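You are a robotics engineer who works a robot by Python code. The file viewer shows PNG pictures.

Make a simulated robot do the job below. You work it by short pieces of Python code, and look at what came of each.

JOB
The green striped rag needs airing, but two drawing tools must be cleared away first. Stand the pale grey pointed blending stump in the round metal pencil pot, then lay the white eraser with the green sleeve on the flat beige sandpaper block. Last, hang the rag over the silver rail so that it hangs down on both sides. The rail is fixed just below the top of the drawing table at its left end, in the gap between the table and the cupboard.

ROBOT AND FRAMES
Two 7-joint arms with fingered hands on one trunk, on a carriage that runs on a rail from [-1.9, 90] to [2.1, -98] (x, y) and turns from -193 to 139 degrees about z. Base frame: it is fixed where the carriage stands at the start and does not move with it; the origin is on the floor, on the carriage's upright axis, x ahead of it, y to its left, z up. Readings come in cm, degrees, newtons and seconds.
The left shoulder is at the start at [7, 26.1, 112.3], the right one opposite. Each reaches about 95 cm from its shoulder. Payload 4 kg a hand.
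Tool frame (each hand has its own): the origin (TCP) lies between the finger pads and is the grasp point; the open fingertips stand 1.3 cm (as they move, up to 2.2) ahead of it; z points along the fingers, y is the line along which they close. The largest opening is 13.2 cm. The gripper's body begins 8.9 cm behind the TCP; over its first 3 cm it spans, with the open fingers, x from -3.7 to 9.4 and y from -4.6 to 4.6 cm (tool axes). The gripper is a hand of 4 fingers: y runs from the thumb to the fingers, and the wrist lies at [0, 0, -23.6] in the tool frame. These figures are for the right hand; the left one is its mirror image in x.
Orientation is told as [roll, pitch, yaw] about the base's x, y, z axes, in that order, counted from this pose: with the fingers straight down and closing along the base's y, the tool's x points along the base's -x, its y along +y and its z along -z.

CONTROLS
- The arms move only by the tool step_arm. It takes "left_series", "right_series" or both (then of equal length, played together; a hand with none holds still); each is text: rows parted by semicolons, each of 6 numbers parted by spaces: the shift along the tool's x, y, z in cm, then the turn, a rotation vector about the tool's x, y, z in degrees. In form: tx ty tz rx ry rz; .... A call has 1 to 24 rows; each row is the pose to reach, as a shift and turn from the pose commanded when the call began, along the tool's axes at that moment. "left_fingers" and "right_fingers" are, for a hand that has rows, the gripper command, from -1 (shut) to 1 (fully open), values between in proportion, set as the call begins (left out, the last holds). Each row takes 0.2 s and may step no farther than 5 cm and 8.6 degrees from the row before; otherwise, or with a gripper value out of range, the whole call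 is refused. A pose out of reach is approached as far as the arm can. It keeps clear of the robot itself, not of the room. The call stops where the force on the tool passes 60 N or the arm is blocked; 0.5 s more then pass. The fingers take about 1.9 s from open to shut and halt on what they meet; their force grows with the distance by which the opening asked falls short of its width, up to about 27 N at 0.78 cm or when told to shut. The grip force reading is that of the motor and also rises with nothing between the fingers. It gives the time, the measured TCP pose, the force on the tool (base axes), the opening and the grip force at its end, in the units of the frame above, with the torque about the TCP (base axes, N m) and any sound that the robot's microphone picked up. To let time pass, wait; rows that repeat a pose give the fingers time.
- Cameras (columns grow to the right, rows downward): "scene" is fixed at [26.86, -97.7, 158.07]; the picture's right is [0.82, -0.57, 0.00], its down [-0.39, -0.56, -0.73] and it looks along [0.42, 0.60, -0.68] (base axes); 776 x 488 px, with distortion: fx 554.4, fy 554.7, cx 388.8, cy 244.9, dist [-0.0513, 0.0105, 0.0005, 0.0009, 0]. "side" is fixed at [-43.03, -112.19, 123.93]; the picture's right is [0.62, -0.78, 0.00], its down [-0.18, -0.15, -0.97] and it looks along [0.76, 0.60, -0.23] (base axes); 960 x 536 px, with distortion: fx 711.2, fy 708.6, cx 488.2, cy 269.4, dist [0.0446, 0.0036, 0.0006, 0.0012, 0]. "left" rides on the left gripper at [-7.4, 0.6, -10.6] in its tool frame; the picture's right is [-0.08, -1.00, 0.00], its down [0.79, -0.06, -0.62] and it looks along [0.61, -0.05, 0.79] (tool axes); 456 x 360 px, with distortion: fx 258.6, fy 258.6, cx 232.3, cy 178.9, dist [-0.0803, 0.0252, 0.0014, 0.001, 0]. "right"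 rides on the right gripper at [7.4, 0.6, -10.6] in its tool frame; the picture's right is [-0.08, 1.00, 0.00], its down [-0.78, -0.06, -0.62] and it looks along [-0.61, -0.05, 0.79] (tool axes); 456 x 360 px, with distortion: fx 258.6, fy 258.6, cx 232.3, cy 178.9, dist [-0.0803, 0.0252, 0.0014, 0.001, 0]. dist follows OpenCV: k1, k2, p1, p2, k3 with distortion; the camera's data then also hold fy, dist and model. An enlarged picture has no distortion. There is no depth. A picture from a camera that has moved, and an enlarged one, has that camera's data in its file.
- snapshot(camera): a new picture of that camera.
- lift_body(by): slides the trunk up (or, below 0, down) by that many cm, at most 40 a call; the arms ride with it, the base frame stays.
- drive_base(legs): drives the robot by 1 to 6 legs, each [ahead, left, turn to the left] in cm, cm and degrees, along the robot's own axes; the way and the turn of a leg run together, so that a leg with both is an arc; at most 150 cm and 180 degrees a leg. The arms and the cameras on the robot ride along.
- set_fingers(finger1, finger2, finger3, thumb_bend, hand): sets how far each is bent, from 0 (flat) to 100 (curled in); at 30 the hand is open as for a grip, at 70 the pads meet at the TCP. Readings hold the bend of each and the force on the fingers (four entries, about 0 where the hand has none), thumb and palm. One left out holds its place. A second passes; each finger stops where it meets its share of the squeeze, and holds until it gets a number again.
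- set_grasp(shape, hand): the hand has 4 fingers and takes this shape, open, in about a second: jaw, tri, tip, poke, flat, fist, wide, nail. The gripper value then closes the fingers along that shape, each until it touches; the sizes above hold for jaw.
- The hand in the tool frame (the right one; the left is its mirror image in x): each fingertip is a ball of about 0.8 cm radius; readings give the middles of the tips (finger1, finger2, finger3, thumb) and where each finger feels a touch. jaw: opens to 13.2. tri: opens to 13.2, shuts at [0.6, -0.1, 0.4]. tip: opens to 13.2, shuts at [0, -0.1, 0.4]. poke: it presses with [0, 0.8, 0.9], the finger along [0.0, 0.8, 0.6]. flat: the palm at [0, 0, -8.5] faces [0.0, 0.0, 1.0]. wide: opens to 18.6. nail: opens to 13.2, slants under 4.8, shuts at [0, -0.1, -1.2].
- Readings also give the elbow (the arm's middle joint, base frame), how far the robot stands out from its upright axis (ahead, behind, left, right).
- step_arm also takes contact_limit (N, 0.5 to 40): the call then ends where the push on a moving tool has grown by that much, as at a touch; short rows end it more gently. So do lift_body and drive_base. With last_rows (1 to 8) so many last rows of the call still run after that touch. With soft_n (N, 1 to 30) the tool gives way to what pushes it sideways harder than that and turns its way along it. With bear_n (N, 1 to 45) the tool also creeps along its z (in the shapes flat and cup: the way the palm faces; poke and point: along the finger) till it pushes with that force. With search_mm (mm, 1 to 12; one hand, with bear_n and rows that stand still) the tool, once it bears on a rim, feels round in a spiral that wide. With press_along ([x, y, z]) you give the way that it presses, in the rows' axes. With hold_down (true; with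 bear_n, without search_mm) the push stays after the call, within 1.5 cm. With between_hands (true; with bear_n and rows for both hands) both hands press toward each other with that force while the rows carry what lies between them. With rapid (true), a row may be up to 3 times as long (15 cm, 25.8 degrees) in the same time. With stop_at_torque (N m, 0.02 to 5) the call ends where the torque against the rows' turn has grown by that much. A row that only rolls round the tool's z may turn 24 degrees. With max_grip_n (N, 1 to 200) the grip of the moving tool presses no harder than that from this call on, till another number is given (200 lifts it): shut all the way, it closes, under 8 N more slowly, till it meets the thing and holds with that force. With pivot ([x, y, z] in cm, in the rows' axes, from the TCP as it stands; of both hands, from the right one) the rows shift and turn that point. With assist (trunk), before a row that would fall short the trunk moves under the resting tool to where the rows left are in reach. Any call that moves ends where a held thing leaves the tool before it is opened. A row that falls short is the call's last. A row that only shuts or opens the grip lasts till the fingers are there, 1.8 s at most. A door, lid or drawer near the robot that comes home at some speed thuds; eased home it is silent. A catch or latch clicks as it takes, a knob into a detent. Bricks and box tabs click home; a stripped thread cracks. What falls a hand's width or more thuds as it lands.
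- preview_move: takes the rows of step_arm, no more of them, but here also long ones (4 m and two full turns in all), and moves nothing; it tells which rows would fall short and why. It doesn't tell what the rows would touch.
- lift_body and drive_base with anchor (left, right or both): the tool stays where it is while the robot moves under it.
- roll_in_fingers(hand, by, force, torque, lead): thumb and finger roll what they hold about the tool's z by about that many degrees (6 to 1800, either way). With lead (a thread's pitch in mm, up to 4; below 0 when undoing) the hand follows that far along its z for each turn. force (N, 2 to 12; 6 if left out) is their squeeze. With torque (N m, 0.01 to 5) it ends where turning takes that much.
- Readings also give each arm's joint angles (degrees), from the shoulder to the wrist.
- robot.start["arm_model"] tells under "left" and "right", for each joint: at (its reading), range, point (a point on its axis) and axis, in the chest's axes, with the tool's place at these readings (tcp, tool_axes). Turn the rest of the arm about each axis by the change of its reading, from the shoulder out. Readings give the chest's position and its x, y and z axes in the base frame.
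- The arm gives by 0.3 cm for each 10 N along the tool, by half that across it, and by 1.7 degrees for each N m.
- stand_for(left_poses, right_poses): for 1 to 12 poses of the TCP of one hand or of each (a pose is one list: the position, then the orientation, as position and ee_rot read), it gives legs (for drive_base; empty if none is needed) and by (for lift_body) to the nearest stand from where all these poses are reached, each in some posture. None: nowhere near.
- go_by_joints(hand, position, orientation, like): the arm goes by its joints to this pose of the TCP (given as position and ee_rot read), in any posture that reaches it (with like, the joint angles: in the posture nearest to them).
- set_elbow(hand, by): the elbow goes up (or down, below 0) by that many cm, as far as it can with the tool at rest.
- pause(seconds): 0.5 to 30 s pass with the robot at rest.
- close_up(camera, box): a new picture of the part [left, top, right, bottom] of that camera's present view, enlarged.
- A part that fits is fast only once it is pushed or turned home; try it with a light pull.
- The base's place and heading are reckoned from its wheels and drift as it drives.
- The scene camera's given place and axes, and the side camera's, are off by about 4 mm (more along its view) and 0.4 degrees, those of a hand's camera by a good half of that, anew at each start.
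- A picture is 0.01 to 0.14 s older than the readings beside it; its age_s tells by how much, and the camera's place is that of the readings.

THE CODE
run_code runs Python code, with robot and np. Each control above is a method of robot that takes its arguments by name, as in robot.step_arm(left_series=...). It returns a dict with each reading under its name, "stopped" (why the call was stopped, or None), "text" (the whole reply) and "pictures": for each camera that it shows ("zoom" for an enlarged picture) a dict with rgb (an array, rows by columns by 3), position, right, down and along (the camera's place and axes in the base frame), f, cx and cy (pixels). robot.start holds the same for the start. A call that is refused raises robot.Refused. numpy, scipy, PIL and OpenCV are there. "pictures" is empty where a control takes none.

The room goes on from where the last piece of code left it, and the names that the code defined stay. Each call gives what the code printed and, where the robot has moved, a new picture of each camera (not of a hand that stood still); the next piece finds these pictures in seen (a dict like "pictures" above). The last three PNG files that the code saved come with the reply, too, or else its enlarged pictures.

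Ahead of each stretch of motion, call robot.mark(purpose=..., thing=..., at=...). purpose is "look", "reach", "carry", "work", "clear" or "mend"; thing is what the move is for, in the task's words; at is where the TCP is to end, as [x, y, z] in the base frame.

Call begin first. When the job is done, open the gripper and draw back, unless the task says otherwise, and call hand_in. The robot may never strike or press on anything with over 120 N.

Request:
begin()

```text
The code runs in /workdir/runs/start0.
clock: 0.0
left_position: [55.45, -6.44, 112.69]
left_ee_rot: [0.0, 0.1, 0.0]
left_wrist_force: [-0.4, 0.0, 0.2]
left_torque: [0.0, 0.0, -0.01]
left_finger_gap: 13.2
left_gripper_force: 0.0
left_shape: jaw
left_bend: [30.0, 30.0, 30.0, 30.0]
left_finger forces: [0.0, 0.0, 0.0, 0.0, 0.1, 0.1]
left_fingertips: [[-2.34, 7.43, 0.46], [-0.02, 7.41, 0.5], [2.33, 7.45, 0.5], [-0.11, -7.61, 0.45]]
left_joint angles: [115.2, -1.3, -92.5, 53.0, -67.8, 102.5, -33.7]
left_elbow: [40.68, 22.04, 128.2]
right_position: [30.67, -46.67, 105.34]
right_ee_rot: [0.1, 0.0, 0.0]
right_wrist_force: [-1.5, 0.1, -0.6]
right_torque: [-0.02, 0.02, -0.02]
right_finger_gap: 13.22
right_gripper_force: 0.1
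right_shape: jaw
right_bend: [30.0, 30.0, 30.0, 30.0]
right_finger forces: [0.0, 0.1, 0.1, 0.1, 0.0, 0.0]
right_fingertips: [[2.29, 7.46, 0.46], [-0.03, 7.34, 0.51], [-2.29, 7.43, 0.49], [-0.07, -7.52, 0.35]]
right_joint angles: [18.6, 146.6, -33.4, 123.0, -43.1, 63.4, 84.5]
right_elbow: [-0.16, -47.96, 141.66]
trunk travel left (down, up): [-60.0, 34.0]
robot x, y, heading: [-0.28, -0.22, 0.1]
stands out: [66.0, 21.8, 111.2, 119.2]
chest position: [0.06, -0.05, 112.18]
chest axes: [[1.0, 0.0, 0.0], [0.0, 1.0, 0.0], [0.0, 0.0, 1.0]]
at 0 s; pictures: scene, right, left, side
```

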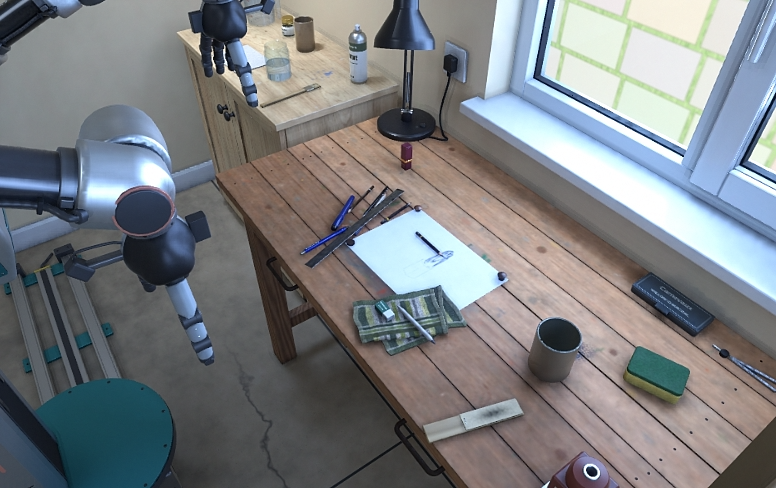

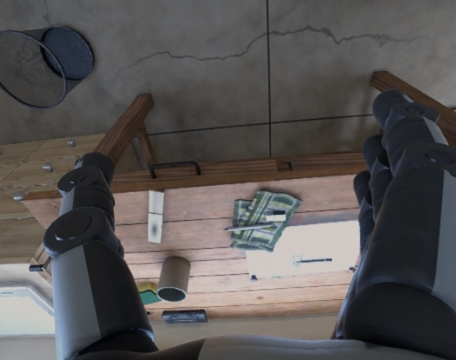

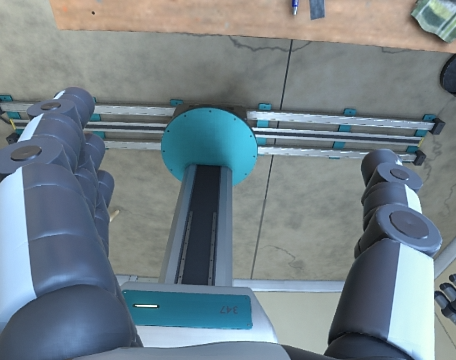

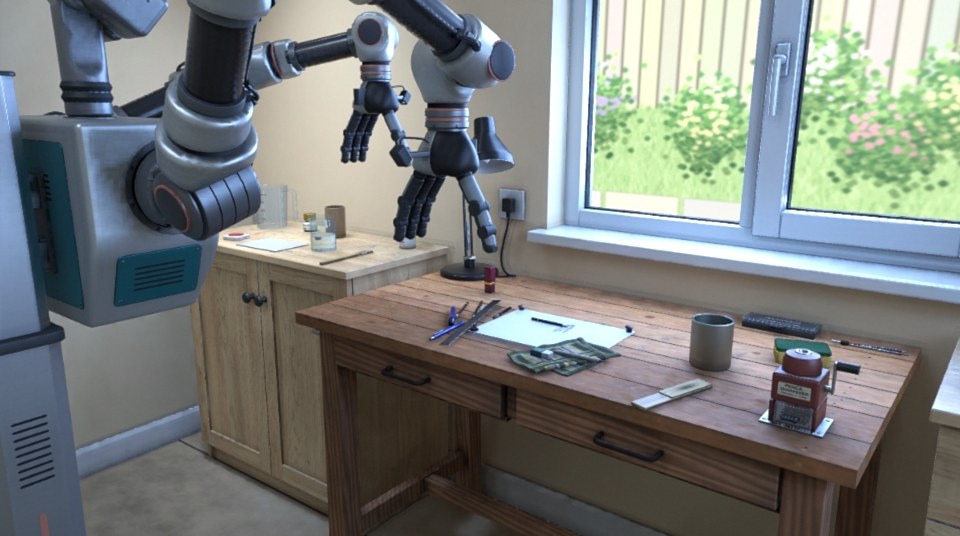

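```python
import numpy as np, cv2, json
from PIL import Image
print(robot.start.keys())
for k,v in robot.start['pictures'].items():
    print(k,{a:(b if a!='rgb' else b.shape) for a,b in v.items()})
print(json.dumps(robot.start['arm_model'],default=str))
z1=robot.close_up(camera='scene',box=[340,270,480,365])
z2=robot.close_up(camera='side',box=[495,320,635,390])
z3=robot.close_up(camera='right',box=[210,175,320,265])
for z in (z1,z2,z3):
    print({a:(b if a!='rgb' else b.shape) for a,b in z['pictures']['zoom'].items()})
```

```text
dict_keys(['stopped', 'text', 'clock', 'left_position', 'left_ee_rot', 'left_wrist_force', 'left_torque', 'left_finger_gap', 'left_gripper_force', 'left_shape', 'left_bend', 'left_finger forces', 'left_fingertips', 'left_joint angles', 'left_elbow', 'right_position', 'right_ee_rot', 'right_wrist_force', 'right_torque', 'right_finger_gap', 'right_gripper_force', 'right_shape', 'right_bend', 'right_finger forces', 'right_fingertips', 'right_joint angles', 'right_elbow', 'trunk travel left (down, up)', 'robot x, y, heading', 'stands out', 'chest position', 'chest axes', 'pictures', 'arm_model'])
scene {'position': array([ 26.86, -97.7 , 158.07]), 'right': array([ 0.8224, -0.5689,  0.    ]), 'down': array([-0.3885, -0.5616, -0.7306]), 'along': array([ 0.4156,  0.6008, -0.6829]), 'f': 554.4, 'cx': 388.8, 'cy': 244.9, 'fy': 554.7, 'dist': array([-0.0513,  0.0105,  0.0005,  0.0009,  0.    ]), 'model': 'radial', 'age_s': 0.023, 'rgb': (488, 776, 3)}
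right {'position': array([ 23.27, -46.  , 115.86]), 'right': array([0.0772, 0.997 , 0.0018]), 'down': array([ 0.7844, -0.0618,  0.6171]), 'along': array([ 0.6154, -0.0464, -0.7868]), 'f': 258.6, 'cx': 232.3, 'cy': 178.9, 'fy': 258.6, 'dist': array([-0.0803,  0.0252,  0.0014,  0.001 ,  0.    ]), 'model': 'radial', 'age_s': 0.045, 'rgb': (360, 456, 3)}
left {'position': array([ 62.8 ,  -6.  , 123.38]), 'right': array([ 0.078 , -0.997 ,  0.0013]), 'down': array([-0.7845, -0.0606,  0.6171]), 'along': array([-0.6152, -0.0491, -0.7869]), 'f': 258.6, 'cx': 232.3, 'cy': 178.9, 'fy': 258.6, 'dist': array([-0.0803,  0.0252,  0.0014,  0.001 ,  0.    ]), 'model': 'radial', 'age_s': 0.031, 'rgb': (360, 456, 3)}
side {'position': array([ -43.03, -112.19,  123.93]), 'right': array([ 0.6215, -0.7834,  0.    ]), 'down': array([-0.1828, -0.1451, -0.9724]), 'along': array([ 0.7618,  0.6043, -0.2334]), 'f': 711.2, 'cx': 488.2, 'cy': 269.4, 'fy': 708.6, 'dist': array([0.0446, 0.0036, 0.0006, 0.0012, 0.    ]), 'model': 'radial', 'age_s': 0.048, 'rgb': (536, 960, 3)}
{"left": {"at": [115.21, -1.29, -92.52, 53.05, -67.76, 102.48, -33.68], "range": [[-66.0, 170.0], [-23.0, 147.0], [-147.0, 147.0], [2.0, 144.0], [-164.0, 164.0], [-115.0, 115.0], [-172.0, 172.0]], "point": [[7.0, 18.79, 0.0], [7.0, 26.1, 0.0], [17.11, 25.85, 4.76], [40.7, 22.13, 15.71], [48.7, 15.38, 19.16], [55.51, -6.46, 24.02], [55.51, -6.46, 18.52]], "axis": [[0.0, -1.0, 0.0], [-0.4259, 0.0, 0.9048], [-0.9045, 0.0225, -0.4258], [0.4264, 0.044, -0.9035], [-0.5425, 0.8117, -0.2165], [0.8313, 0.5558, 0.0004], [-0.0006, 0.0001, 1.0]], "slides": [false, false, false, false, false, false, false], "tcp": [55.52, -6.46, 0.39], "tool_axes": [[-1.0, -0.0014, -0.0006], [-0.0014, 1.0, -0.0001], [0.0006, -0.0001, -1.0]]}, "right": {"at": [18.61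, 146.61, -33.39, 123.01, -43.06, 63.38, 84.48], "range": [[-66.0, 170.0], [-23.0, 147.0], [-147.0, 147.0], [2.0, 144.0], [-164.0, 164.0], [-115.0, 115.0], [-172.0, 172.0]], "point": [[7.0, -18.8, 0.0], [7.0, -26.11, 0.0], [4.02, -32.26, 8.84], [-0.15, -48.05, 29.42], [10.08, -51.18, 26.72], [30.69, -46.66, 16.66], [30.69, -46.65, 11.16]], "axis": [[0.0, -1.0, 0.0], [-0.9477, 0.0, -0.3192], [-0.2665, -0.5503, 0.7913], [0.3749, 0.6972, 0.6111], [0.8898, -0.0855, -0.4483], [0.0962, 0.9954, 0.001], [-0.0001, 0.001, -1.0]], "slides": [false, false, false, false, false, false, false], "tcp": [30.69, -46.64, -6.98], "tool_axes": [[-1.0, 0.0, 0.0001], [0.0, 1.0, 0.001], [-0.0001, 0.001, -1.0]]}}
{'position': array([ 26.86, -97.7 , 158.07]), 'right': array([ 0.8224, -0.5689,  0.    ]), 'down': array([-0.3885, -0.5616, -0.7306]), 'along': array([ 0.4156,  0.6008, -0.6829]), 'f': 2834.7, 'cx': 279.2, 'cy': -128.3, 'age_s': 0.023, 'rgb': (487, 776, 3)}
{'position': array([ -43.03, -112.19,  123.93]), 'right': array([ 0.6215, -0.7834,  0.    ]), 'down': array([-0.1828, -0.1451, -0.9724]), 'along': array([ 0.7618,  0.6043, -0.2334]), 'f': 4889.0, 'cx': -46.3, 'cy': -320.7, 'age_s': 0.048, 'rgb': (538, 960, 3)}
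{'position': array([ 23.27, -46.  , 115.86]), 'right': array([0.0772, 0.997 , 0.0018]), 'down': array([ 0.7844, -0.0618,  0.6171]), 'along': array([ 0.6154, -0.0464, -0.7868]), 'f': 1018.1, 'cx': 96.9, 'cy': 15.5, 'age_s': 0.045, 'rgb': (360, 456, 3)}
at 0 s; pictures: 002_zoom.png, 003_zoom.png, 004_zoom.png
```

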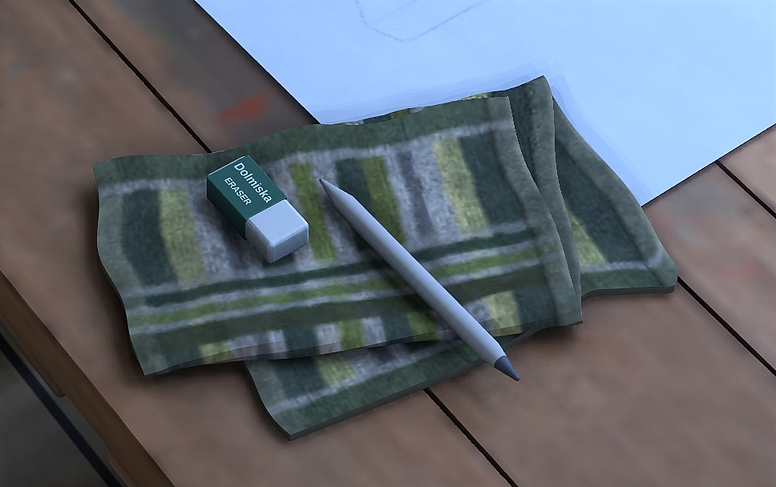

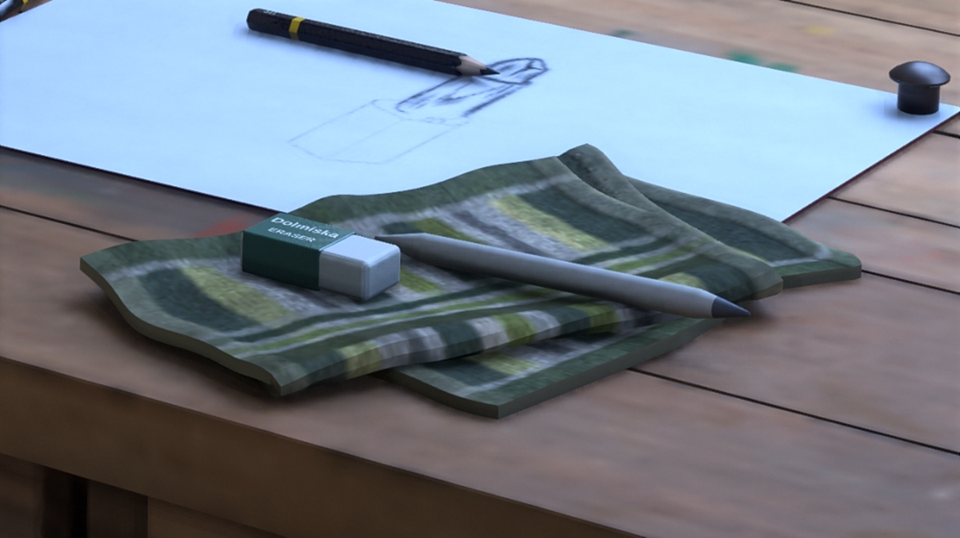

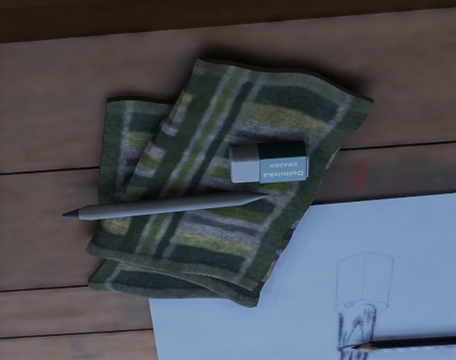

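```python
Z={'rag_scene':z1['pictures']['zoom'],'rag_side':z2['pictures']['zoom'],'rag_right':z3['pictures']['zoom']}
Z['pot_scene']=robot.close_up(camera='scene',box=[410,300,630,450])['pictures']['zoom']
Z['pot_side']=robot.close_up(camera='side',box=[615,300,815,420])['pictures']['zoom']
Z['pot_right']=robot.close_up(camera='right',box=[105,180,245,310])['pictures']['zoom']
```

```text
at 0 s; pictures: 005_zoom.png, 006_zoom.png, 007_zoom.png
```

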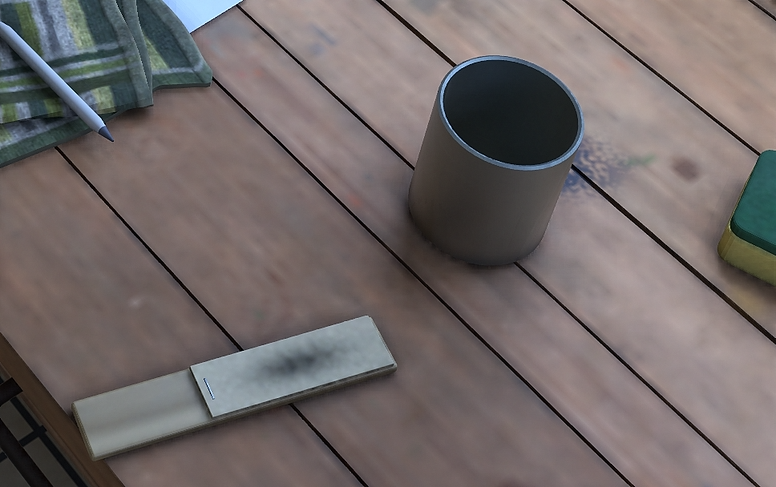

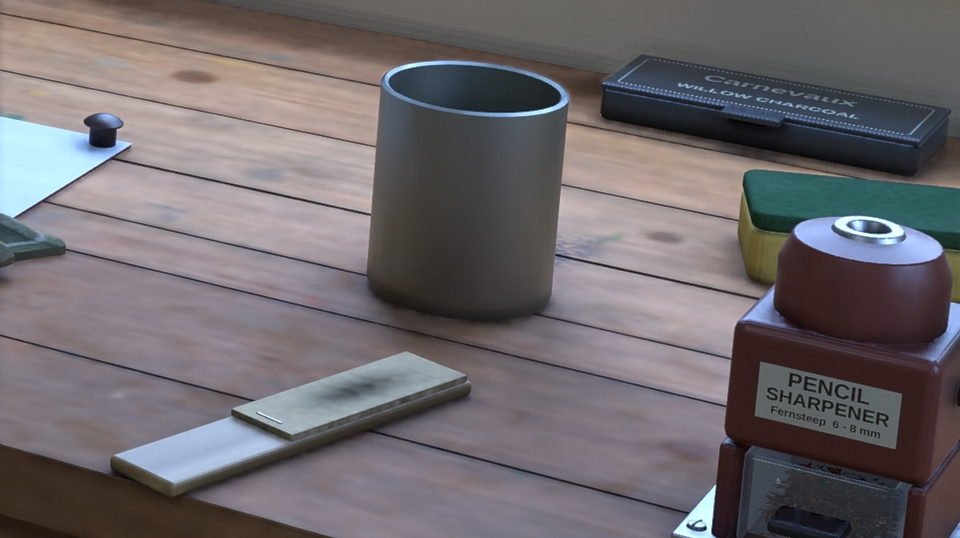

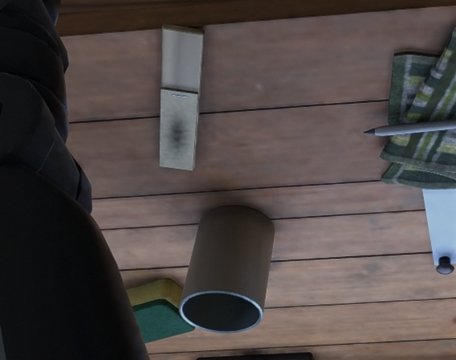

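```python
Z['gap_scene']=robot.close_up(camera='scene',box=[190,70,430,220])['pictures']['zoom']
Z['gap_side']=robot.close_up(camera='side',box=[270,230,490,360])['pictures']['zoom']
Z['gap_left']=robot.close_up(camera='left',box=[0,0,180,140])['pictures']['zoom']
```

```text
at 0 s; pictures: 008_zoom.png, 009_zoom.png, 010_zoom.png
```

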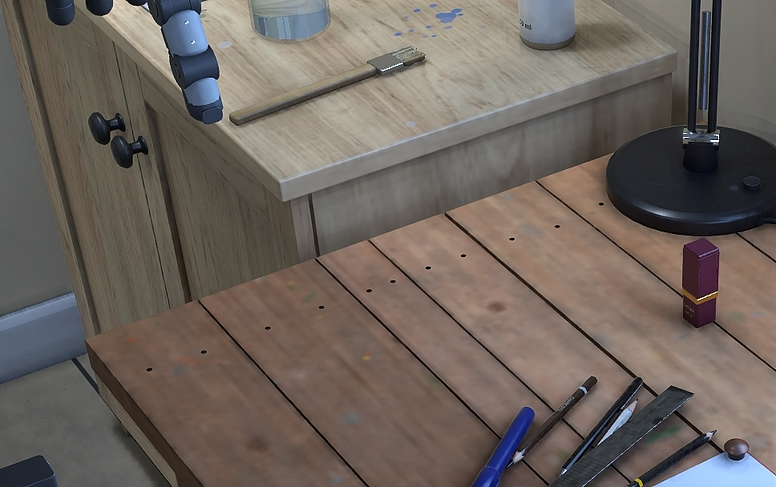

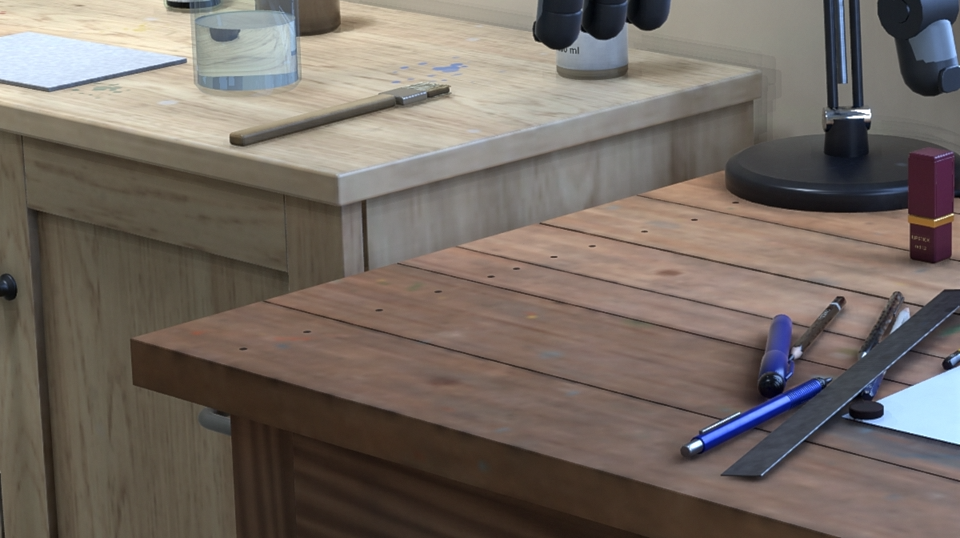

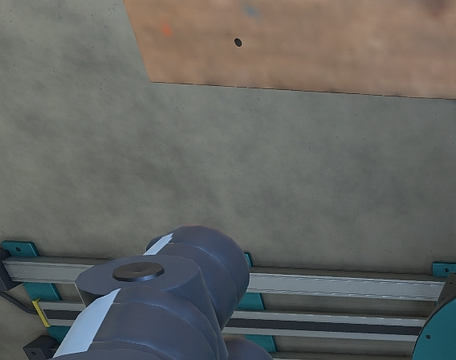

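```python
def ray(p,u,v):
    if 'dist' in p and p.get('dist') is not None and np.any(p['dist']):
        K=np.array([[p['f'],0,p['cx']],[0,p.get('fy',p['f']),p['cy']],[0,0,1.]])
        x,y=cv2.undistortPoints(np.array([[[u,v]]],float),K,np.array(p['dist'],float))[0,0]
    else:
        x=(u-p['cx'])/p['f'];y=(v-p['cy'])/p.get('fy',p['f'])
    d=np.array(p['right'])*x+np.array(p['down'])*y+np.array(p['along'])
    return np.array(p['position'],float),d/np.linalg.norm(d)
def tri(*obs):
    A=np.zeros((3,3));b=np.zeros(3);R=[]
    for p,u,v in obs:
        o,d=ray(p,u,v);M=np.eye(3)-np.outer(d,d);A+=M;b+=M@o;R.append((o,M))
    X=np.linalg.solve(A,b)
    return np.round(X,2),[round(float(np.linalg.norm(M@(X-o))),2) for o,M in R]
def onz(p,u,v,z):
    o,d=ray(p,u,v);return np.round(o+d*(z-o[2])/d[2],2)
def proj(p,X):
    X=np.array(X,float)-p['position'];x=X@p['right'];y=X@p['down'];z=X@p['along']
    x/=z;y/=z
    if 'dist' in p and p.get('dist') is not None:
        k1,k2,p1,p2,k3=p['dist'];r2=x*x+y*y;f=1+k1*r2+k2*r2*r2+k3*r2**3
        x,y=x*f+2*p1*x*y+p2*(r2+2*x*x),y*f+p1*(r2+2*y*y)+2*p2*x*y
    return np.round([p['f']*x+p['cx'],p.get('fy',p['f'])*y+p['cy']],1)
S=robot.start['pictures']
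a,b,c=Z['rag_scene'],Z['rag_side'],Z['rag_right']
print('stump dark tip',tri((a,519,380),(b,750,315),(c,62,215)))
print('stump light tip',tri((a,320,179),(b,376,238),(c,270,195)))
print('rag corner TL',tri((a,94,164),(b,80,259),(c,374,101)))
print('rag corner BL',tri((a,145,373),(b,281,388),(c,197,59)))
print('rag bottom layer corner',tri((a,291,436),(b,498,405),(c,107,100)))
print('rag bottom far corner',tri((a,677,285),(b,861,266),(c,88,284)))
print('rag top far corner',tri((a,508,97),(b,557,157),(c,254,292)))
print('rag mid far corner',tri((a,544,75),(b,589,144),(c,257,304)))
print('rag right fold',tri((a,581,321),(b,782,282),(c,86,251)))
print('eraser top back-left',tri((a,207,175),(b,243,231),(c,305,156)))
print('eraser top back-right',tri((a,245,155),(b,281,212),(c,307,180)))
print('eraser top front-left',tri((a,271,245),(b,368,264),(c,231,161)))
print('eraser top front-right',tri((a,308,225),(b,400,247),(c,232,183)))
a,b,c=Z['pot_scene'],Z['pot_side'],Z['pot_right']
print('pot rim centre',tri((a,511,112),(b,475,88),(c,222,311)))
print('sand pad far-left',tri((a,369,316),(b,407,351),(c,193,169)))
print('sand pad far-right',tri((a,393,362),(b,466,376),(c,160,167)))
print('sand pad near-left',tri((a,190,366),(b,232,408),(c,198,93)))
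print('sand pad near-right',tri((a,213,416),(b,293,435),(c,161,90)))
print('sand handle near-left',tri((a,73,403),(b,111,457),(c,203,32)))
print('sand handle near-right',tri((a,93,457),(b,173,485),(c,163,28)))
print('paper corner',tri((a,244,0),(b,131,144)))
a,b,c=Z['gap_scene'],Z['gap_side'],Z['gap_left']
print('table corner',tri((a,85,340),(b,131,339),(c,152,82)))
print('hole1',tri((a,149.5,369.5),(b,243,349),(c,238,42)))
print('hole2',tri((a,203.5,352),(b,307,332)))
print('hole 9',tri((a,557,226.5),(b,646,232)))
print('edge groove',tri((a,198,301),(b,264,301)),tri((a,316,258),(b,399,263)),tri((a,446,213),(b,541,223)),tri((a,536,181),(b,640,196)))
print('cupboard corner',tri((a,282,183),(b,339,176)),tri((a,677,54),(b,762,72)))
print('lipstick top',tri((a,701,248),(b,931,153)))
```

```text
stump dark tip (array([ 68.86, -51.59,  75.97]), [0.46, 0.39, 0.22])
stump light tip (array([ 68.76, -39.43,  75.4 ]), [0.49, 0.36, 0.22])
rag corner TL (array([ 61.9 , -33.95,  75.42]), [0.44, 0.39, 0.05])
rag corner BL (array([ 58.3 , -43.36,  75.11]), [0.31, 0.34, 0.12])
rag bottom layer corner (array([ 61.15, -48.36,  74.89]), [0.42, 0.37, 0.07])
rag bottom far corner (array([ 76.99, -50.75,  74.8 ]), [0.55, 0.47, 0.22])
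rag top far corner (array([ 77.16, -40.33,  75.8 ]), [0.59, 0.37, 0.34])
rag mid far corner (array([ 79.19, -40.08,  75.49]), [0.53, 0.32, 0.22])
rag right fold (array([ 72.6 , -50.52,  75.59]), [0.51, 0.4, 0.29])
eraser top back-left (array([ 64.75, -37.63,  76.37]), [0.4, 0.4, 0.11])
eraser top back-right (array([ 66.6 , -37.54,  76.38]), [0.45, 0.32, 0.2])
eraser top front-left (array([ 64.89, -41.73,  76.28]), [0.41, 0.37, 0.13])
eraser top front-right (array([ 66.6 , -41.69,  76.29]), [0.45, 0.38, 0.18])
pot rim centre (array([ 83.56, -66.01,  83.48]), [0.63, 0.42, 0.33])
sand pad far-left (array([ 73.26, -67.85,  75.42]), [0.52, 0.4, 0.24])
sand pad far-right (array([ 72.37, -70.61,  75.52]), [0.46, 0.39, 0.37])
sand pad near-left (array([ 63.51, -64.88,  75.49]), [0.38, 0.33, 0.17])
sand pad near-right (array([ 62.69, -67.73,  75.55]), [0.36, 0.33, 0.28])
sand handle near-left (array([ 57.36, -62.99,  75.1 ]), [0.33, 0.32, 0.09])
sand handle near-right (array([ 56.47, -65.91,  75.19]), [0.33, 0.3, 0.22])
paper corner (array([ 79.87, -50.99,  79.24]), [0.7, 0.7])
table corner (array([55.2 , 23.07, 74.83]), [0.85, 0.55, 0.38])
hole1 (array([57.96, 16.53, 74.79]), [0.78, 0.55, 0.31])
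hole2 (array([63.24, 17.52, 74.11]), [0.55, 0.55])
hole 9 (array([98.88, 22.89, 71.15]), [1.86, 1.86])
edge groove (array([65.85, 24.52, 74.08]), [0.62, 0.62]) (array([76.88, 24.8 , 74.03]), [0.63, 0.63]) (array([89.72, 25.03, 73.92]), [0.75, 0.75]) (array([99.15, 24.99, 73.95]), [0.72, 0.72])
cupboard corner (array([76.93, 30.15, 78.79]), [0.74, 0.74]) (array([118.48,  30.46,  78.72]), [0.98, 0.98])
lipstick top (array([98.37, -1.32, 81.05]), [0.72, 0.72])
at 0 s; pictures: none, as the robot has not moved
```

```python
Z['rail_side']=robot.close_up(camera='side',box=[290,300,370,350])['pictures']['zoom']
Z['fr_side']=robot.close_up(camera='side',box=[330,120,520,260])['pictures']['zoom']
Z['fr_scene']=robot.close_up(camera='scene',box=[120,270,280,375])['pictures']['zoom']
from scipy.spatial.transform import Rotation as Rot
R0=np.diag([-1.,1,-1])
def eul2R(e): return Rot.from_euler('xyz',e,degrees=True).as_matrix()@R0
def R2eul(R): return Rot.from_matrix(R@R0.T).as_euler('xyz',degrees=True)
st=robot.start
for h in ('left','right'):
    R=eul2R(st[h+'_ee_rot']);P=np.array(st[h+'_position'])
    for t in st[h+'_fingertips']:
        X=P+R@np.array(t)
        print(h,X.round(2),proj(Z['fr_side'],X),proj(Z['fr_scene'],X),proj(Z['gap_scene'],X))
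```

```text
left [ 57.79   0.99 112.23] [242.4 141. ] [ 508.8 -945.4] [117.7 -15.2]
left [ 55.47   0.97 112.19] [210.  144.4] [ 455.  -929.9] [80.  -4.4]
left [ 53.12   1.01 112.19] [175.6 147.1] [ 398.7 -915.4] [40.6  5.8]
left [ 55.56 -14.05 112.24] [411.4 158.2] [ 610.7 -782.1] [189.   99.1]
right [ 28.38 -39.21 104.89] [383.  437.8] [135.7  75.1] [-143.6  699.3]
right [ 30.7  -39.33 104.84] [428.5 430.7] [218.5  45.1] [-85.6 678.3]
right [ 32.96 -39.24 104.86] [467.6 421.6] [294.1  10.7] [-32.7 654.2]
right [ 30.74 -54.19 104.98] [733.5 474.8] [407.6 393. ] [ 46.8 922. ]
at 0 s; pictures: 011_zoom.png, 012_zoom.png, 013_zoom.png
```

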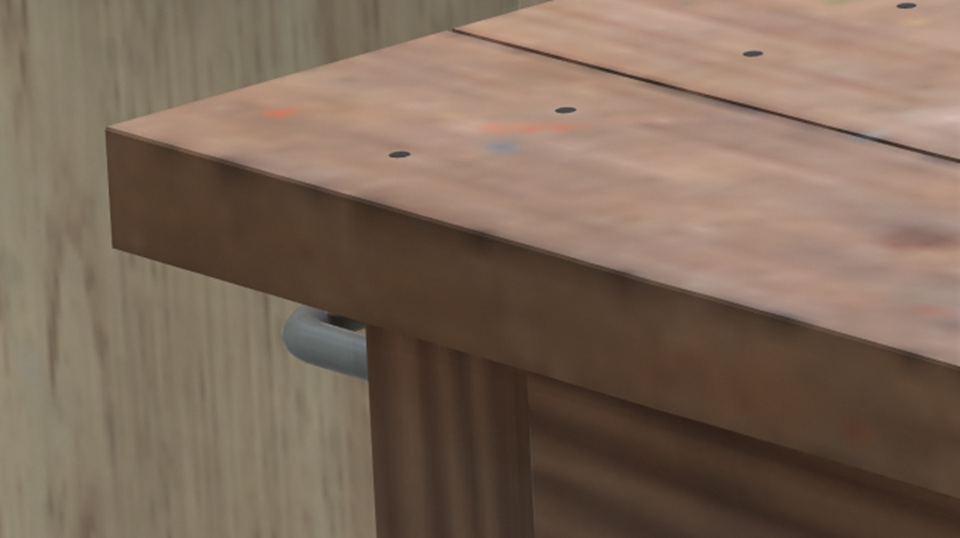

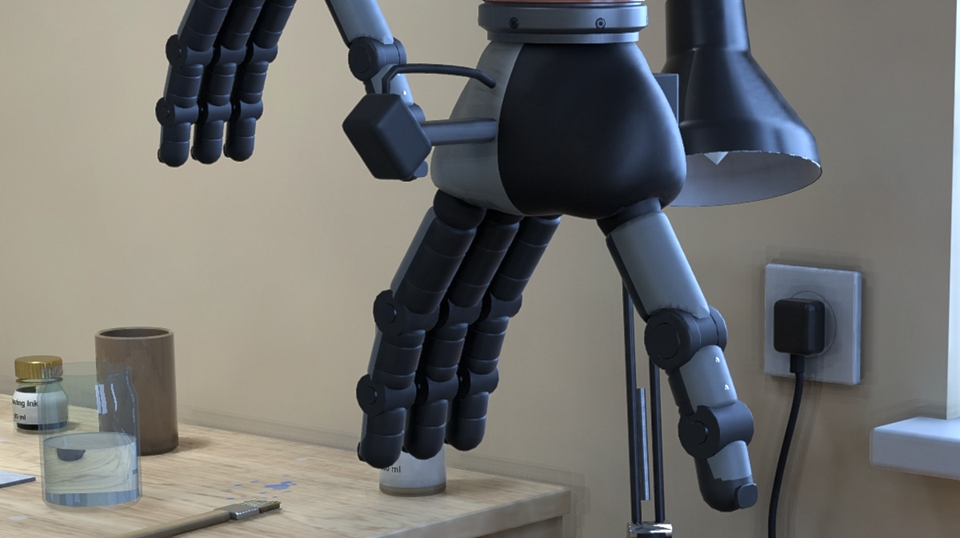

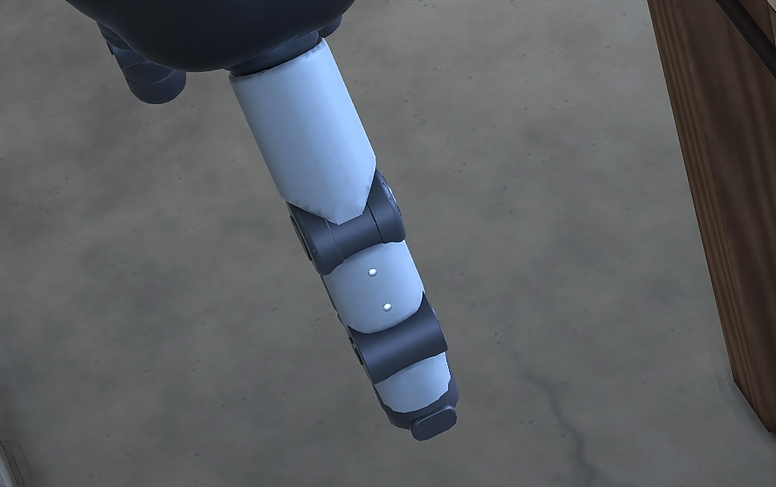

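```python
from scipy.optimize import least_squares
def camof(k): return k.split('_')[-1]
tipsW={}
for h in ('left','right'):
    R=eul2R(st[h+'_ee_rot']);P=np.array(st[h+'_position'])
    for i,t in enumerate(st[h+'_fingertips']): tipsW[h[0]+str(i)]=P+R@np.array(t)
known=[('l0','fr_side',239,145),('l1','fr_side',206,148),('l2','fr_side',173,151),('r0','fr_side',380,445),('r1','fr_side',424,438),('r2','fr_side',465,430),('r3','fr_side',726,484),
('r3','fr_scene',424,395),('r0','fr_scene',157,76),('l3','gap_scene',204,104),('l2','gap_scene',60,10)]
def o3(n,a,b,c=None):
    r=[(n+'_scene',)+a,(n+'_side',)+b]
    if c: r.append((n+('_left' if n=='gap' else '_right'),)+c)
    return r
PTS={'dark':o3('rag',(519,380),(750,315),(62,215)),'light':o3('rag',(320,179),(376,238),(270,195)),
'TL':o3('rag',(94,164),(80,259),(374,101)),'BL':o3('rag',(145,373),(281,388),(197,59)),'bot1':o3('rag',(291,436),(498,405),(107,100)),
'bot2':o3('rag',(677,285),(861,266),(88,284)),'TR':o3('rag',(508,97),(557,157),(254,292)),'mid':o3('rag',(544,75),(589,144),(257,304)),'fold':o3('rag',(581,321),(782,282),(86,251)),
'e1':o3('rag',(207,175),(243,231),(305,156)),'e2':o3('rag',(245,155),(281,212),(307,180)),'e3':o3('rag',(271,245),(368,264),(231,161)),'e4':o3('rag',(308,225),(400,247),(232,183)),
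'pot':o3('pot',(511,112),(475,88),(222,311)),'s1':o3('pot',(369,316),(407,351),(193,169)),'s2':o3('pot',(393,362),(466,376),(160,167)),'s3':o3('pot',(190,366),(232,408),(198,93)),'s4':o3('pot',(213,416),(293,435),(161,90)),
's5':o3('pot',(73,403),(111,457),(203,32)),'s6':o3('pot',(93,457),(173,485),(163,28)),
'Tcorner':o3('gap',(85,340),(131,339),(152,82)),'Th1':o3('gap',(149.5,369.5),(243,349),(238,42)),'Th2':o3('gap',(203.5,352),(307,332)),
'Tg1':o3('gap',(198,301),(264,301)),'Tg2':o3('gap',(316,258),(399,263)),'Tg3':o3('gap',(446,213),(541,223)),'Tg4':o3('gap',(536,181),(640,196)),
'cup1':o3('gap',(282,183),(339,176)),'cup2':o3('gap',(677,54),(762,72)),'lip':o3('gap',(701,248),(931,153)),
'Tpaper':[('rag_scene',642,207),('rag_side',783,221),('rag_right',149,299)]}
del PTS['Tpaper']
cams=['scene','side','right','left']
def corr(p,c):
    q=dict(p);Rr=Rot.from_rotvec(c[3:],degrees=True).as_matrix()
    q['position']=np.array(p['position'])+c[:3]
    for k in('right','down','along'): q[k]=Rr@np.array(p[k])
    return q
def projf(p,X):
    X=np.array(X,float)-p['position'];x=X@p['right'];y=X@p['down'];z=X@p['along']
    x/=z;y/=z
    if 'dist' in p and p.get('dist') is not None:
        k1,k2,p1,p2,k3=p['dist'];r2=x*x+y*y;f=1+k1*r2+k2*r2*r2+k3*r2**3
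        x,y=x*f+2*p1*x*y+p2*(r2+2*x*x),y*f+p1*(r2+2*y*y)+2*p2*x*y
    return np.array([p['f']*x+p['cx'],p.get('fy',p['f'])*y+p['cy']])
names=list(PTS)
X0=np.array([tri(*[(Z[k],u,v) for k,u,v in PTS[n]])[0] for n in names])
def res(x):
    C={c:x[6*i:6*i+6] for i,c in enumerate(cams)};zt=x[24];X=x[25:].reshape(-1,3);r=[]
    ZZ={k:corr(Z[k],C[camof(k)]) for k in Z if camof(k) in C}
    for c in cams:
        s=(0.35,0.3) if c in('scene','side') else (0.18,0.18)
        r+=list(C[c][:3]/s[0])+list(C[c][3:]/s[1])
    for n,k,u,v in known: r+=list((projf(ZZ[k],tipsW[n])-[u,v])/4)
    for n,P in zip(names,X):
        for k,u,v in PTS[n]: r+=list((projf(ZZ[k],P)-[u,v])/2)
        if n[0]=='T' and n not in('TL','TR'): r.append((P[2]-zt)/0.05)
    return np.array(r)
sol=least_squares(res,np.r_[np.zeros(24),74.3,X0.ravel()],loss='soft_l1')
CC={c:sol.x[6*i:6*i+6] for i,c in enumerate(cams)}
print({c:v.round(2) for c,v in CC.items()},'table z',sol.x[24],'rms',np.sqrt(np.mean(sol.fun**2)))
W={n:P for n,P in zip(names,sol.x[25:].reshape(-1,3))}
for n in W: print(n,W[n].round(2))
ZC={k:corr(Z[k],CC[camof(k)]) for k in Z}
o,d=ray(ZC['rail_side'],305,333)
for y in (24,25,26,27,28,29): print('rail end',(o+d*(y-o[1])/d[1]).round(2))
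```

```text
{'scene': array([-0.04, -0.01,  0.13,  0.08, -0.22,  0.64]), 'side': array([ 0.05,  0.07,  0.3 , -0.09, -0.06, -0.07]), 'right': array([ 0.03, -0.04, -0.02, -0.03,  0.02, -0.18]), 'left': array([-0.03,  0.07,  0.03,  0.07,  0.03,  0.  ])} table z 75.23088028496659 rms 0.4175727110121736
dark [ 68.42 -51.65  76.55]
light [ 68.15 -39.68  76.12]
TL [ 61.3  -34.28  76.2 ]
BL [ 57.88 -43.51  75.72]
bot1 [ 60.75 -48.48  75.54]
bot2 [ 76.49 -50.79  75.42]
TR [ 76.46 -40.59  76.51]
mid [ 78.45 -40.36  76.32]
fold [ 72.11 -50.59  76.18]
e1 [ 64.2  -37.84  77.04]
e2 [ 65.99 -37.83  77.1 ]
e3 [ 64.37 -41.92  76.94]
e4 [ 66.06 -41.88  76.95]
pot [ 83.14 -65.96  84.01]
s1 [ 72.96 -67.78  75.96]
s2 [ 72.13 -70.51  75.93]
s3 [ 63.26 -64.84  76.  ]
s4 [ 62.47 -67.67  75.97]
s5 [ 57.15 -62.96  75.6 ]
s6 [ 56.27 -65.88  75.64]
Tcorner [54.84 22.97 75.23]
Th1 [57.62 16.45 75.23]
Th2 [62.05 16.25 75.23]
Tg1 [64.57 23.14 75.23]
Tg2 [75.44 23.42 75.23]
Tg3 [88.04 23.63 75.23]
Tg4 [97.42 23.68 75.23]
cup1 [75.37 28.59 80.01]
cup2 [116.4   29.14  80.03]
lip [97.1  -1.94 82.06]
rail end [60.58 24.   68.83]
rail end [61.34 25.   68.42]
rail end [62.1  26.   68.02]
rail end [62.86 27.   67.61]
rail end [63.62 28.   67.2 ]
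rail end [64.38 29.   66.8 ]
at 0 s; pictures: none, as the robot has not moved
```

```python
from scipy.spatial.transform import Slerp
from scipy.interpolate import PchipInterpolator
last=dict(robot.start)
def upd(r):
    global last
    last.update({k:v for k,v in r.items() if k!='pictures'}); return r
def pose(h): return np.array(last[h+'_position'],float),eul2R(last[h+'_ee_rot'])
def show(r,h='right'):
    print('stopped:',r['stopped'],'| t',r['clock'])
    for k in('position','ee_rot','wrist_force','torque','finger_gap','gripper_force','finger forces','fingertips','joint angles','elbow'):
        print(' ',h,k,r.get(h+'_'+k))
    print('  base',r.get('robot x, y, heading'),'chest',r.get('chest position'))
def dense(P0,Rm0,wps,N=400):
    Ps=[P0]+[np.array(w[0],float) for w in wps];Rs=[Rm0]+[(eul2R(w[1]) if np.ndim(w[1])==1 else w[1]) for w in wps]
    s=[0]
    for i in range(1,len(Ps)):
        s.append(s[-1]+max(np.linalg.norm(Ps[i]-Ps[i-1])/5,np.degrees(Rot.from_matrix(Rs[i-1].T@Rs[i]).magnitude())/8.6,1e-3))
    s=np.array(s);t=np.linspace(0,s[-1],N)
    P=PchipInterpolator(s,np.array(Ps))(t);Rr=Slerp(s,Rot.from_matrix(np.array(Rs)))(np.clip(t,0,s[-1]))
    return P,Rr
def mkrows(h,wps,n=None,vmax=4.0,wmax=7.5,start=None,hold=0):
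    P0,Rm0=start if start is not None else pose(h)
    P,Rr=dense(P0,Rm0,wps)
    d=np.maximum(np.linalg.norm(np.diff(P,axis=0),axis=1)/vmax,np.degrees((Rr[:-1].inv()*Rr[1:]).magnitude())/wmax)
    c=np.r_[0,np.cumsum(d+1e-9)];L=c[-1]
    if n is None: n=max(2,int(np.ceil(L))+2)
    v=np.minimum(1,np.minimum(np.arange(1,n+1),np.arange(n,0,-1))/2.5);u=np.cumsum(v)/v.sum()*L
    idx=np.interp(u,c,np.arange(len(c)));sl=Slerp(np.arange(len(c)),Rr);rows=[]
    for i in idx:
        p=np.array([np.interp(i,np.arange(len(c)),P[:,k]) for k in range(3)]);Rm=sl(min(i,len(c)-1)).as_matrix()
        rows.append(np.r_[Rm0.T@(p-P0),Rot.from_matrix(Rm0.T@Rm).as_rotvec(degrees=True)])
    rows+=[rows[-1]]*hold
    return rows
def txt(rows): return '; '.join(' '.join('%.3f'%x for x in r) for r in rows)
def Rax(z,x):
    z=np.array(z,float);z/=np.linalg.norm(z);x=np.array(x,float);x=x-z*(x@z);x/=np.linalg.norm(x)
    return np.c_[x,np.cross(z,x),z]
sd=lambda a:np.sin(np.radians(a));cd=lambda a:np.cos(np.radians(a))
# stump grasp: fingers close along x, tool leaning 25 deg towards the light end
Rg=Rax([0,sd(25),-cd(25)],[0,-1,0]);print('grasp eul',R2eul(Rg))
Rp=Rax([sd(50)*cd(20),sd(50)*sd(20),-cd(50)],[cd(20),sd(20),0]);print('pot eul',R2eul(Rp))
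print(robot.stand_for(right_poses=[[68.3,-49,76.8,*R2eul(Rg)],[83.1,-66,85.5,*R2eul(Rp)],[65.1,-39.9,77,0,0,90],[67.7,-67.7,77,0,0,-17+180-360*0],[69,-38,76,0,0,-22]])['text'])
rl=mkrows('left',[([62,28,100],[0,-55,0])]);rr=mkrows('right',[([68.3,-30.5,91],Rg)])
n=max(len(rl),len(rr));print(n)
rl=mkrows('left',[([62,28,100],[0,-55,0])],n=n);rr=mkrows('right',[([68.3,-30.5,91],Rg)],n=n)
print(robot.preview_move(left_series=txt(rl),right_series=txt(rr))['text'])
Sc={k:corr(S[k],CC[k]) for k in S}
print('lamp head',tri((Sc['scene'],404,42),(Sc['side'],490,165)),'lamp foot',tri((Sc['scene'],406,120),(Sc['side'],468,268)))
print('sharpener top',tri((Sc['scene'],592,471),(Sc['side'],803,353)),'sponge',tri((Sc['scene'],658,368),(Sc['side'],802,345)))
```

```text
grasp eul [  0. -25.  90.]
pot eul [ 1.27222187e-14  5.00000000e+01 -1.60000000e+02]
legs: [[0.6, -27.91, 0.0], [0.0, 0.0, 15.0]]
by: 0.0
15
every row is in reach
left fingertips at the last pose, as now bent (base frame): [[63.8, 35.4, 101.6], [62.5, 35.4, 99.7], [61.1, 35.4, 97.8], [62.4, 20.4, 99.7]]
right fingertips at the last pose, as now bent (base frame): [[60.9, -32.4, 89.5], [60.9, -30.3, 90.5], [60.9, -28.2, 91.4], [75.8, -30.3, 90.6]]
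lamp head (array([ 95.79,  -2.39, 108.71]), [0.56, 0.56]) lamp foot (array([109.48,  15.69,  76.82]), [0.09, 0.09])
sharpener top (array([ 67.96, -85.6 ,  86.34]), [0.03, 0.03]) sponge (array([ 96.4 , -78.39,  78.17]), [0.05, 0.05])
at 0 s; pictures: scene, side
```

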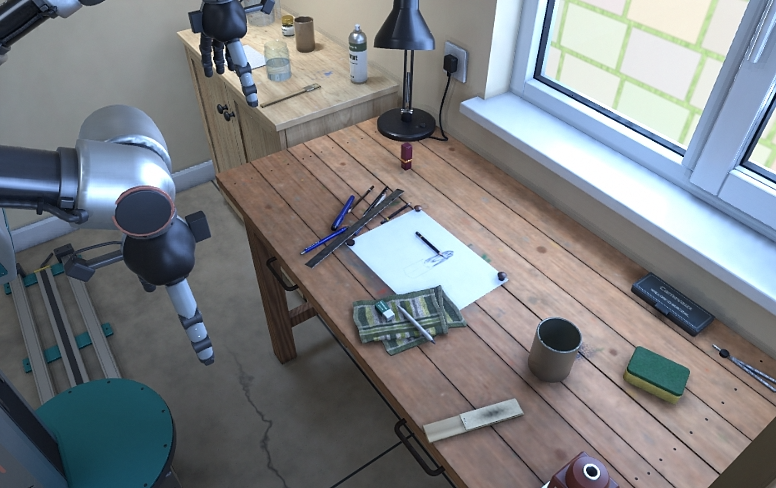

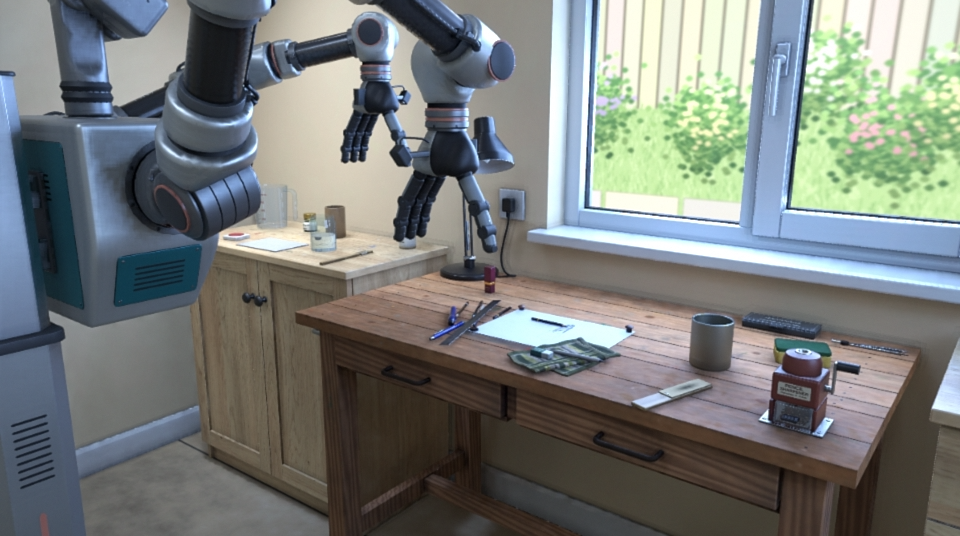

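```python
AM=robot.start['arm_model']
def fk(h,q):
    m=AM[h];T=np.eye(4);pts=[];axs=[]
    for i in range(7):
        p=np.array(m['point'][i]);a=np.array(m['axis'][i]);a=a/np.linalg.norm(a)
        pts.append(T[:3,:3]@p+T[:3,3]);axs.append(T[:3,:3]@a)
        Rr=Rot.from_rotvec(a*np.radians(q[i]-m['at'][i])).as_matrix();Ti=np.eye(4);Ti[:3,:3]=Rr;Ti[:3,3]=p-Rr@p;T=T@Ti
    return T[:3,:3]@np.array(m['tcp'])+T[:3,3],T[:3,:3]@np.array(m['tool_axes']).T,np.array(pts),np.array(axs)
def ik(h,q,P,Rm,chest):
    q=np.array(q,float);rg=np.array(AM[h]['range'])
    for it in range(60):
        p,Rr,pts,axs=fk(h,q);e=np.r_[(P-chest-p)/30,Rot.from_matrix(Rm@Rr.T).as_rotvec()]
        if np.linalg.norm(e)<1e-4:break
        J=np.vstack([np.cross(axs,p-pts).T/30,axs.T]);dq=J.T@np.linalg.solve(J@J.T+1e-3*np.eye(6),e)
        q=np.clip(q+np.degrees(dq),rg[:,0],rg[:,1])
    return q,np.linalg.norm(e[:3])*30,np.degrees(np.linalg.norm(e[3:]))
def sim(h,q,wps,chest):
    chest=np.array(chest,float)
    for w in wps:
        p,Rr,_,_=fk(h,q);P,Rs=dense(p+chest,Rot.from_matrix(Rr).as_matrix(),[w],N=15)
        for i in range(15): q,ep,er=ik(h,q,P[i],Rs[i].as_matrix(),chest)
        print(np.round(w[0]),q.round(0),'err %.1f %.1f'%(ep,er),'elbow',(fk(h,q)[2][3]+chest).round(0))
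    return q
q=sim('right',last['right_joint angles'],[([68.3,-30.5,91],Rg)],[0,0,112.2])
for by in(-28,-35):
  for az in (0,-20):
    Rp=Rax([sd(50)*cd(az),sd(50)*sd(az),-cd(50)],[cd(az),sd(az),0])
    print(by,az)
    sim('right',q,[([68.3,-49,76.8],Rg),([70,-52,95],Rg),([83.1,-66,97],Rp),([83.1,-66,85.5],Rp),([65,-40,90],[0,0,90]),([65.1,-39.9,77],[0,0,90]),([67.7,-67.7,77],[0,0,90]),([67.7,-67.7,77],[0,0,73]),([69,-38,76],[0,0,-22]),([66,-38,112],[0,0,0])],[0,by,112.2])
```

```text
[ 68. -30.  91.] [-66. 145.  29.  61. -18.  65.  -8.] err 0.1 0.1 elbow [ 37. -46. 122.]
-28 0
[ 68. -49.  77.] [-66. 147.  22.  69.  -4.  44. -14.] err 13.7 12.8 elbow [ 37. -73. 123.]
[ 70 -52  95] [-66. 147.  39.  58. -24.  68.   2.] err 2.4 2.5 elbow [ 38. -73. 123.]
[ 83. -66.  97.] [-66. 140.  45.  65. -84.  26. -60.] err 0.0 0.0 elbow [ 35. -76. 122.]
[ 83. -66.  86.] [-66. 147.  25.  63. -79.   7. -49.] err 6.1 4.9 elbow [ 37. -73. 123.]
[ 65 -40  90] [-66. 147.  57.  70. -63.  72.  41.] err 13.1 14.5 elbow [ 38. -72. 124.]
[ 65. -40.  77.] [-66. 147.  44.  71. -59.  55.  40.] err 19.6 20.5 elbow [ 38. -73. 123.]
[ 68. -68.  77.] [-66. 147.  16.  59. -30.  51.  -3.] err 7.9 7.9 elbow [ 37. -74. 122.]
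[ 68. -68.  77.] [-66. 147.  16.  59. -30.  51.  14.] err 7.9 7.9 elbow [ 37. -74. 122.]
[ 69 -38  76] [-66. 147.  43.  65. -55.  55. 148.] err 25.1 25.1 elbow [ 38. -73. 123.]
[ 66 -38 112] [-66. 147.  83.  53. -71. 103. 129.] err 16.6 17.6 elbow [ 37. -72. 125.]
-28 -20
[ 68. -49.  77.] [-66. 147.  22.  69.  -4.  44. -14.] err 13.7 12.8 elbow [ 37. -73. 123.]
[ 70 -52  95] [-66. 147.  39.  58. -24.  68.   2.] err 2.4 2.5 elbow [ 38. -73. 123.]
[ 83. -66.  97.] [ -66.  147.   48.   65. -106.   43.  -24.] err 0.0 0.0 elbow [ 38. -72. 124.]
[ 83. -66.  86.] [ -66.  147.   38.   64. -114.   34.   -6.] err 10.2 8.6 elbow [ 38. -73. 123.]
[ 65 -40  90] [-66. 147.  57.  70. -63.  72.  41.] err 13.1 14.5 elbow [ 38. -72. 124.]
[ 65. -40.  77.] [-66. 147.  44.  71. -59.  55.  40.] err 19.6 20.5 elbow [ 38. -73. 123.]
[ 68. -68.  77.] [-66. 147.  16.  59. -30.  51.  -3.] err 7.9 7.9 elbow [ 37. -74. 122.]
[ 68. -68.  77.] [-66. 147.  16.  59. -30.  51.  14.] err 7.9 7.9 elbow [ 37. -74. 122.]
[ 69 -38  76] [-66. 147.  43.  65. -55.  55. 148.] err 25.1 25.1 elbow [ 38. -73. 123.]
[ 66 -38 112] [-66. 147.  83.  53. -71. 103. 129.] err 16.6 17.6 elbow [ 37. -72. 125.]
-35 0
[ 68. -49.  77.] [-66. 147.  28.  70. -10.  41.  -5.] err 17.2 16.1 elbow [ 37. -80. 123.]
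[ 70 -52  95] [-66. 147.  45.  60. -29.  65.  10.] err 6.7 6.8 elbow [ 38. -80. 123.]
[ 83. -66.  97.] [-66. 146.  49.  68. -95.  31. -45.] err 0.0 0.0 elbow [ 37. -80. 123.]
[ 83. -66.  86.] [ -66.  147.   38.   67. -109.   20.  -23.] err 9.5 7.7 elbow [ 38. -80. 123.]
[ 65 -40  90] [-66. 147.  60.  69. -64.  72.  47.] err 19.3 20.9 elbow [ 38. -79. 124.]
[ 65. -40.  77.] [-66. 147.  49.  71. -62.  56.  47.] err 25.1 26.0 elbow [ 38. -79. 124.]
[ 68. -68.  77.] [-66. 147.  25.  63. -40.  52.   9.] err 9.9 10.1 elbow [ 37. -80. 123.]
[ 68. -68.  77.] [-66. 147.  25.  63. -40.  52.  26.] err 9.9 10.1 elbow [ 37. -80. 123.]
[ 69 -38  76] [-66. 147.  47.  65. -58.  56. 155.] err 30.3 30.1 elbow [ 38. -79. 123.]
[ 66 -38 112] [-66. 147.  83.  54. -69. 101. 135.] err 22.6 23.8 elbow [ 37. -79. 125.]
-35 -20
[ 68. -49.  77.] [-66. 147.  28.  70. -10.  41.  -5.] err 17.2 16.1 elbow [ 37. -80. 123.]
[ 70 -52  95] [-66. 147.  45.  60. -29.  65.  10.] err 6.7 6.8 elbow [ 38. -80. 123.]
[ 83. -66.  97.] [ -66.  147.   56.   67. -112.   51.  -18.] err 5.9 5.1 elbow [ 38. -79. 124.]
[ 83. -66.  86.] [ -66.  147.   46.   68. -119.   43.   -1.] err 14.4 12.3 elbow [ 38. -80. 123.]
[ 65 -40  90] [-66. 147.  60.  69. -64.  72.  47.] err 19.3 20.9 elbow [ 38. -79. 124.]
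[ 65. -40.  77.] [-66. 147.  49.  71. -62.  56.  47.] err 25.1 26.0 elbow [ 38. -79. 124.]
[ 68. -68.  77.] [-66. 147.  25.  63. -40.  52.   9.] err 9.9 10.1 elbow [ 37. -80. 123.]
[ 68. -68.  77.] [-66. 147.  25.  63. -40.  52.  26.] err 9.9 10.1 elbow [ 37. -80. 123.]
[ 69 -38  76] [-66. 147.  47.  65. -58.  56. 155.] err 30.3 30.1 elbow [ 38. -79. 123.]
[ 66 -38 112] [-66. 147.  83.  54. -69. 101. 135.] err 22.6 23.8 elbow [ 37. -79. 125.]
at 0 s; pictures: none, as the robot has not moved
```

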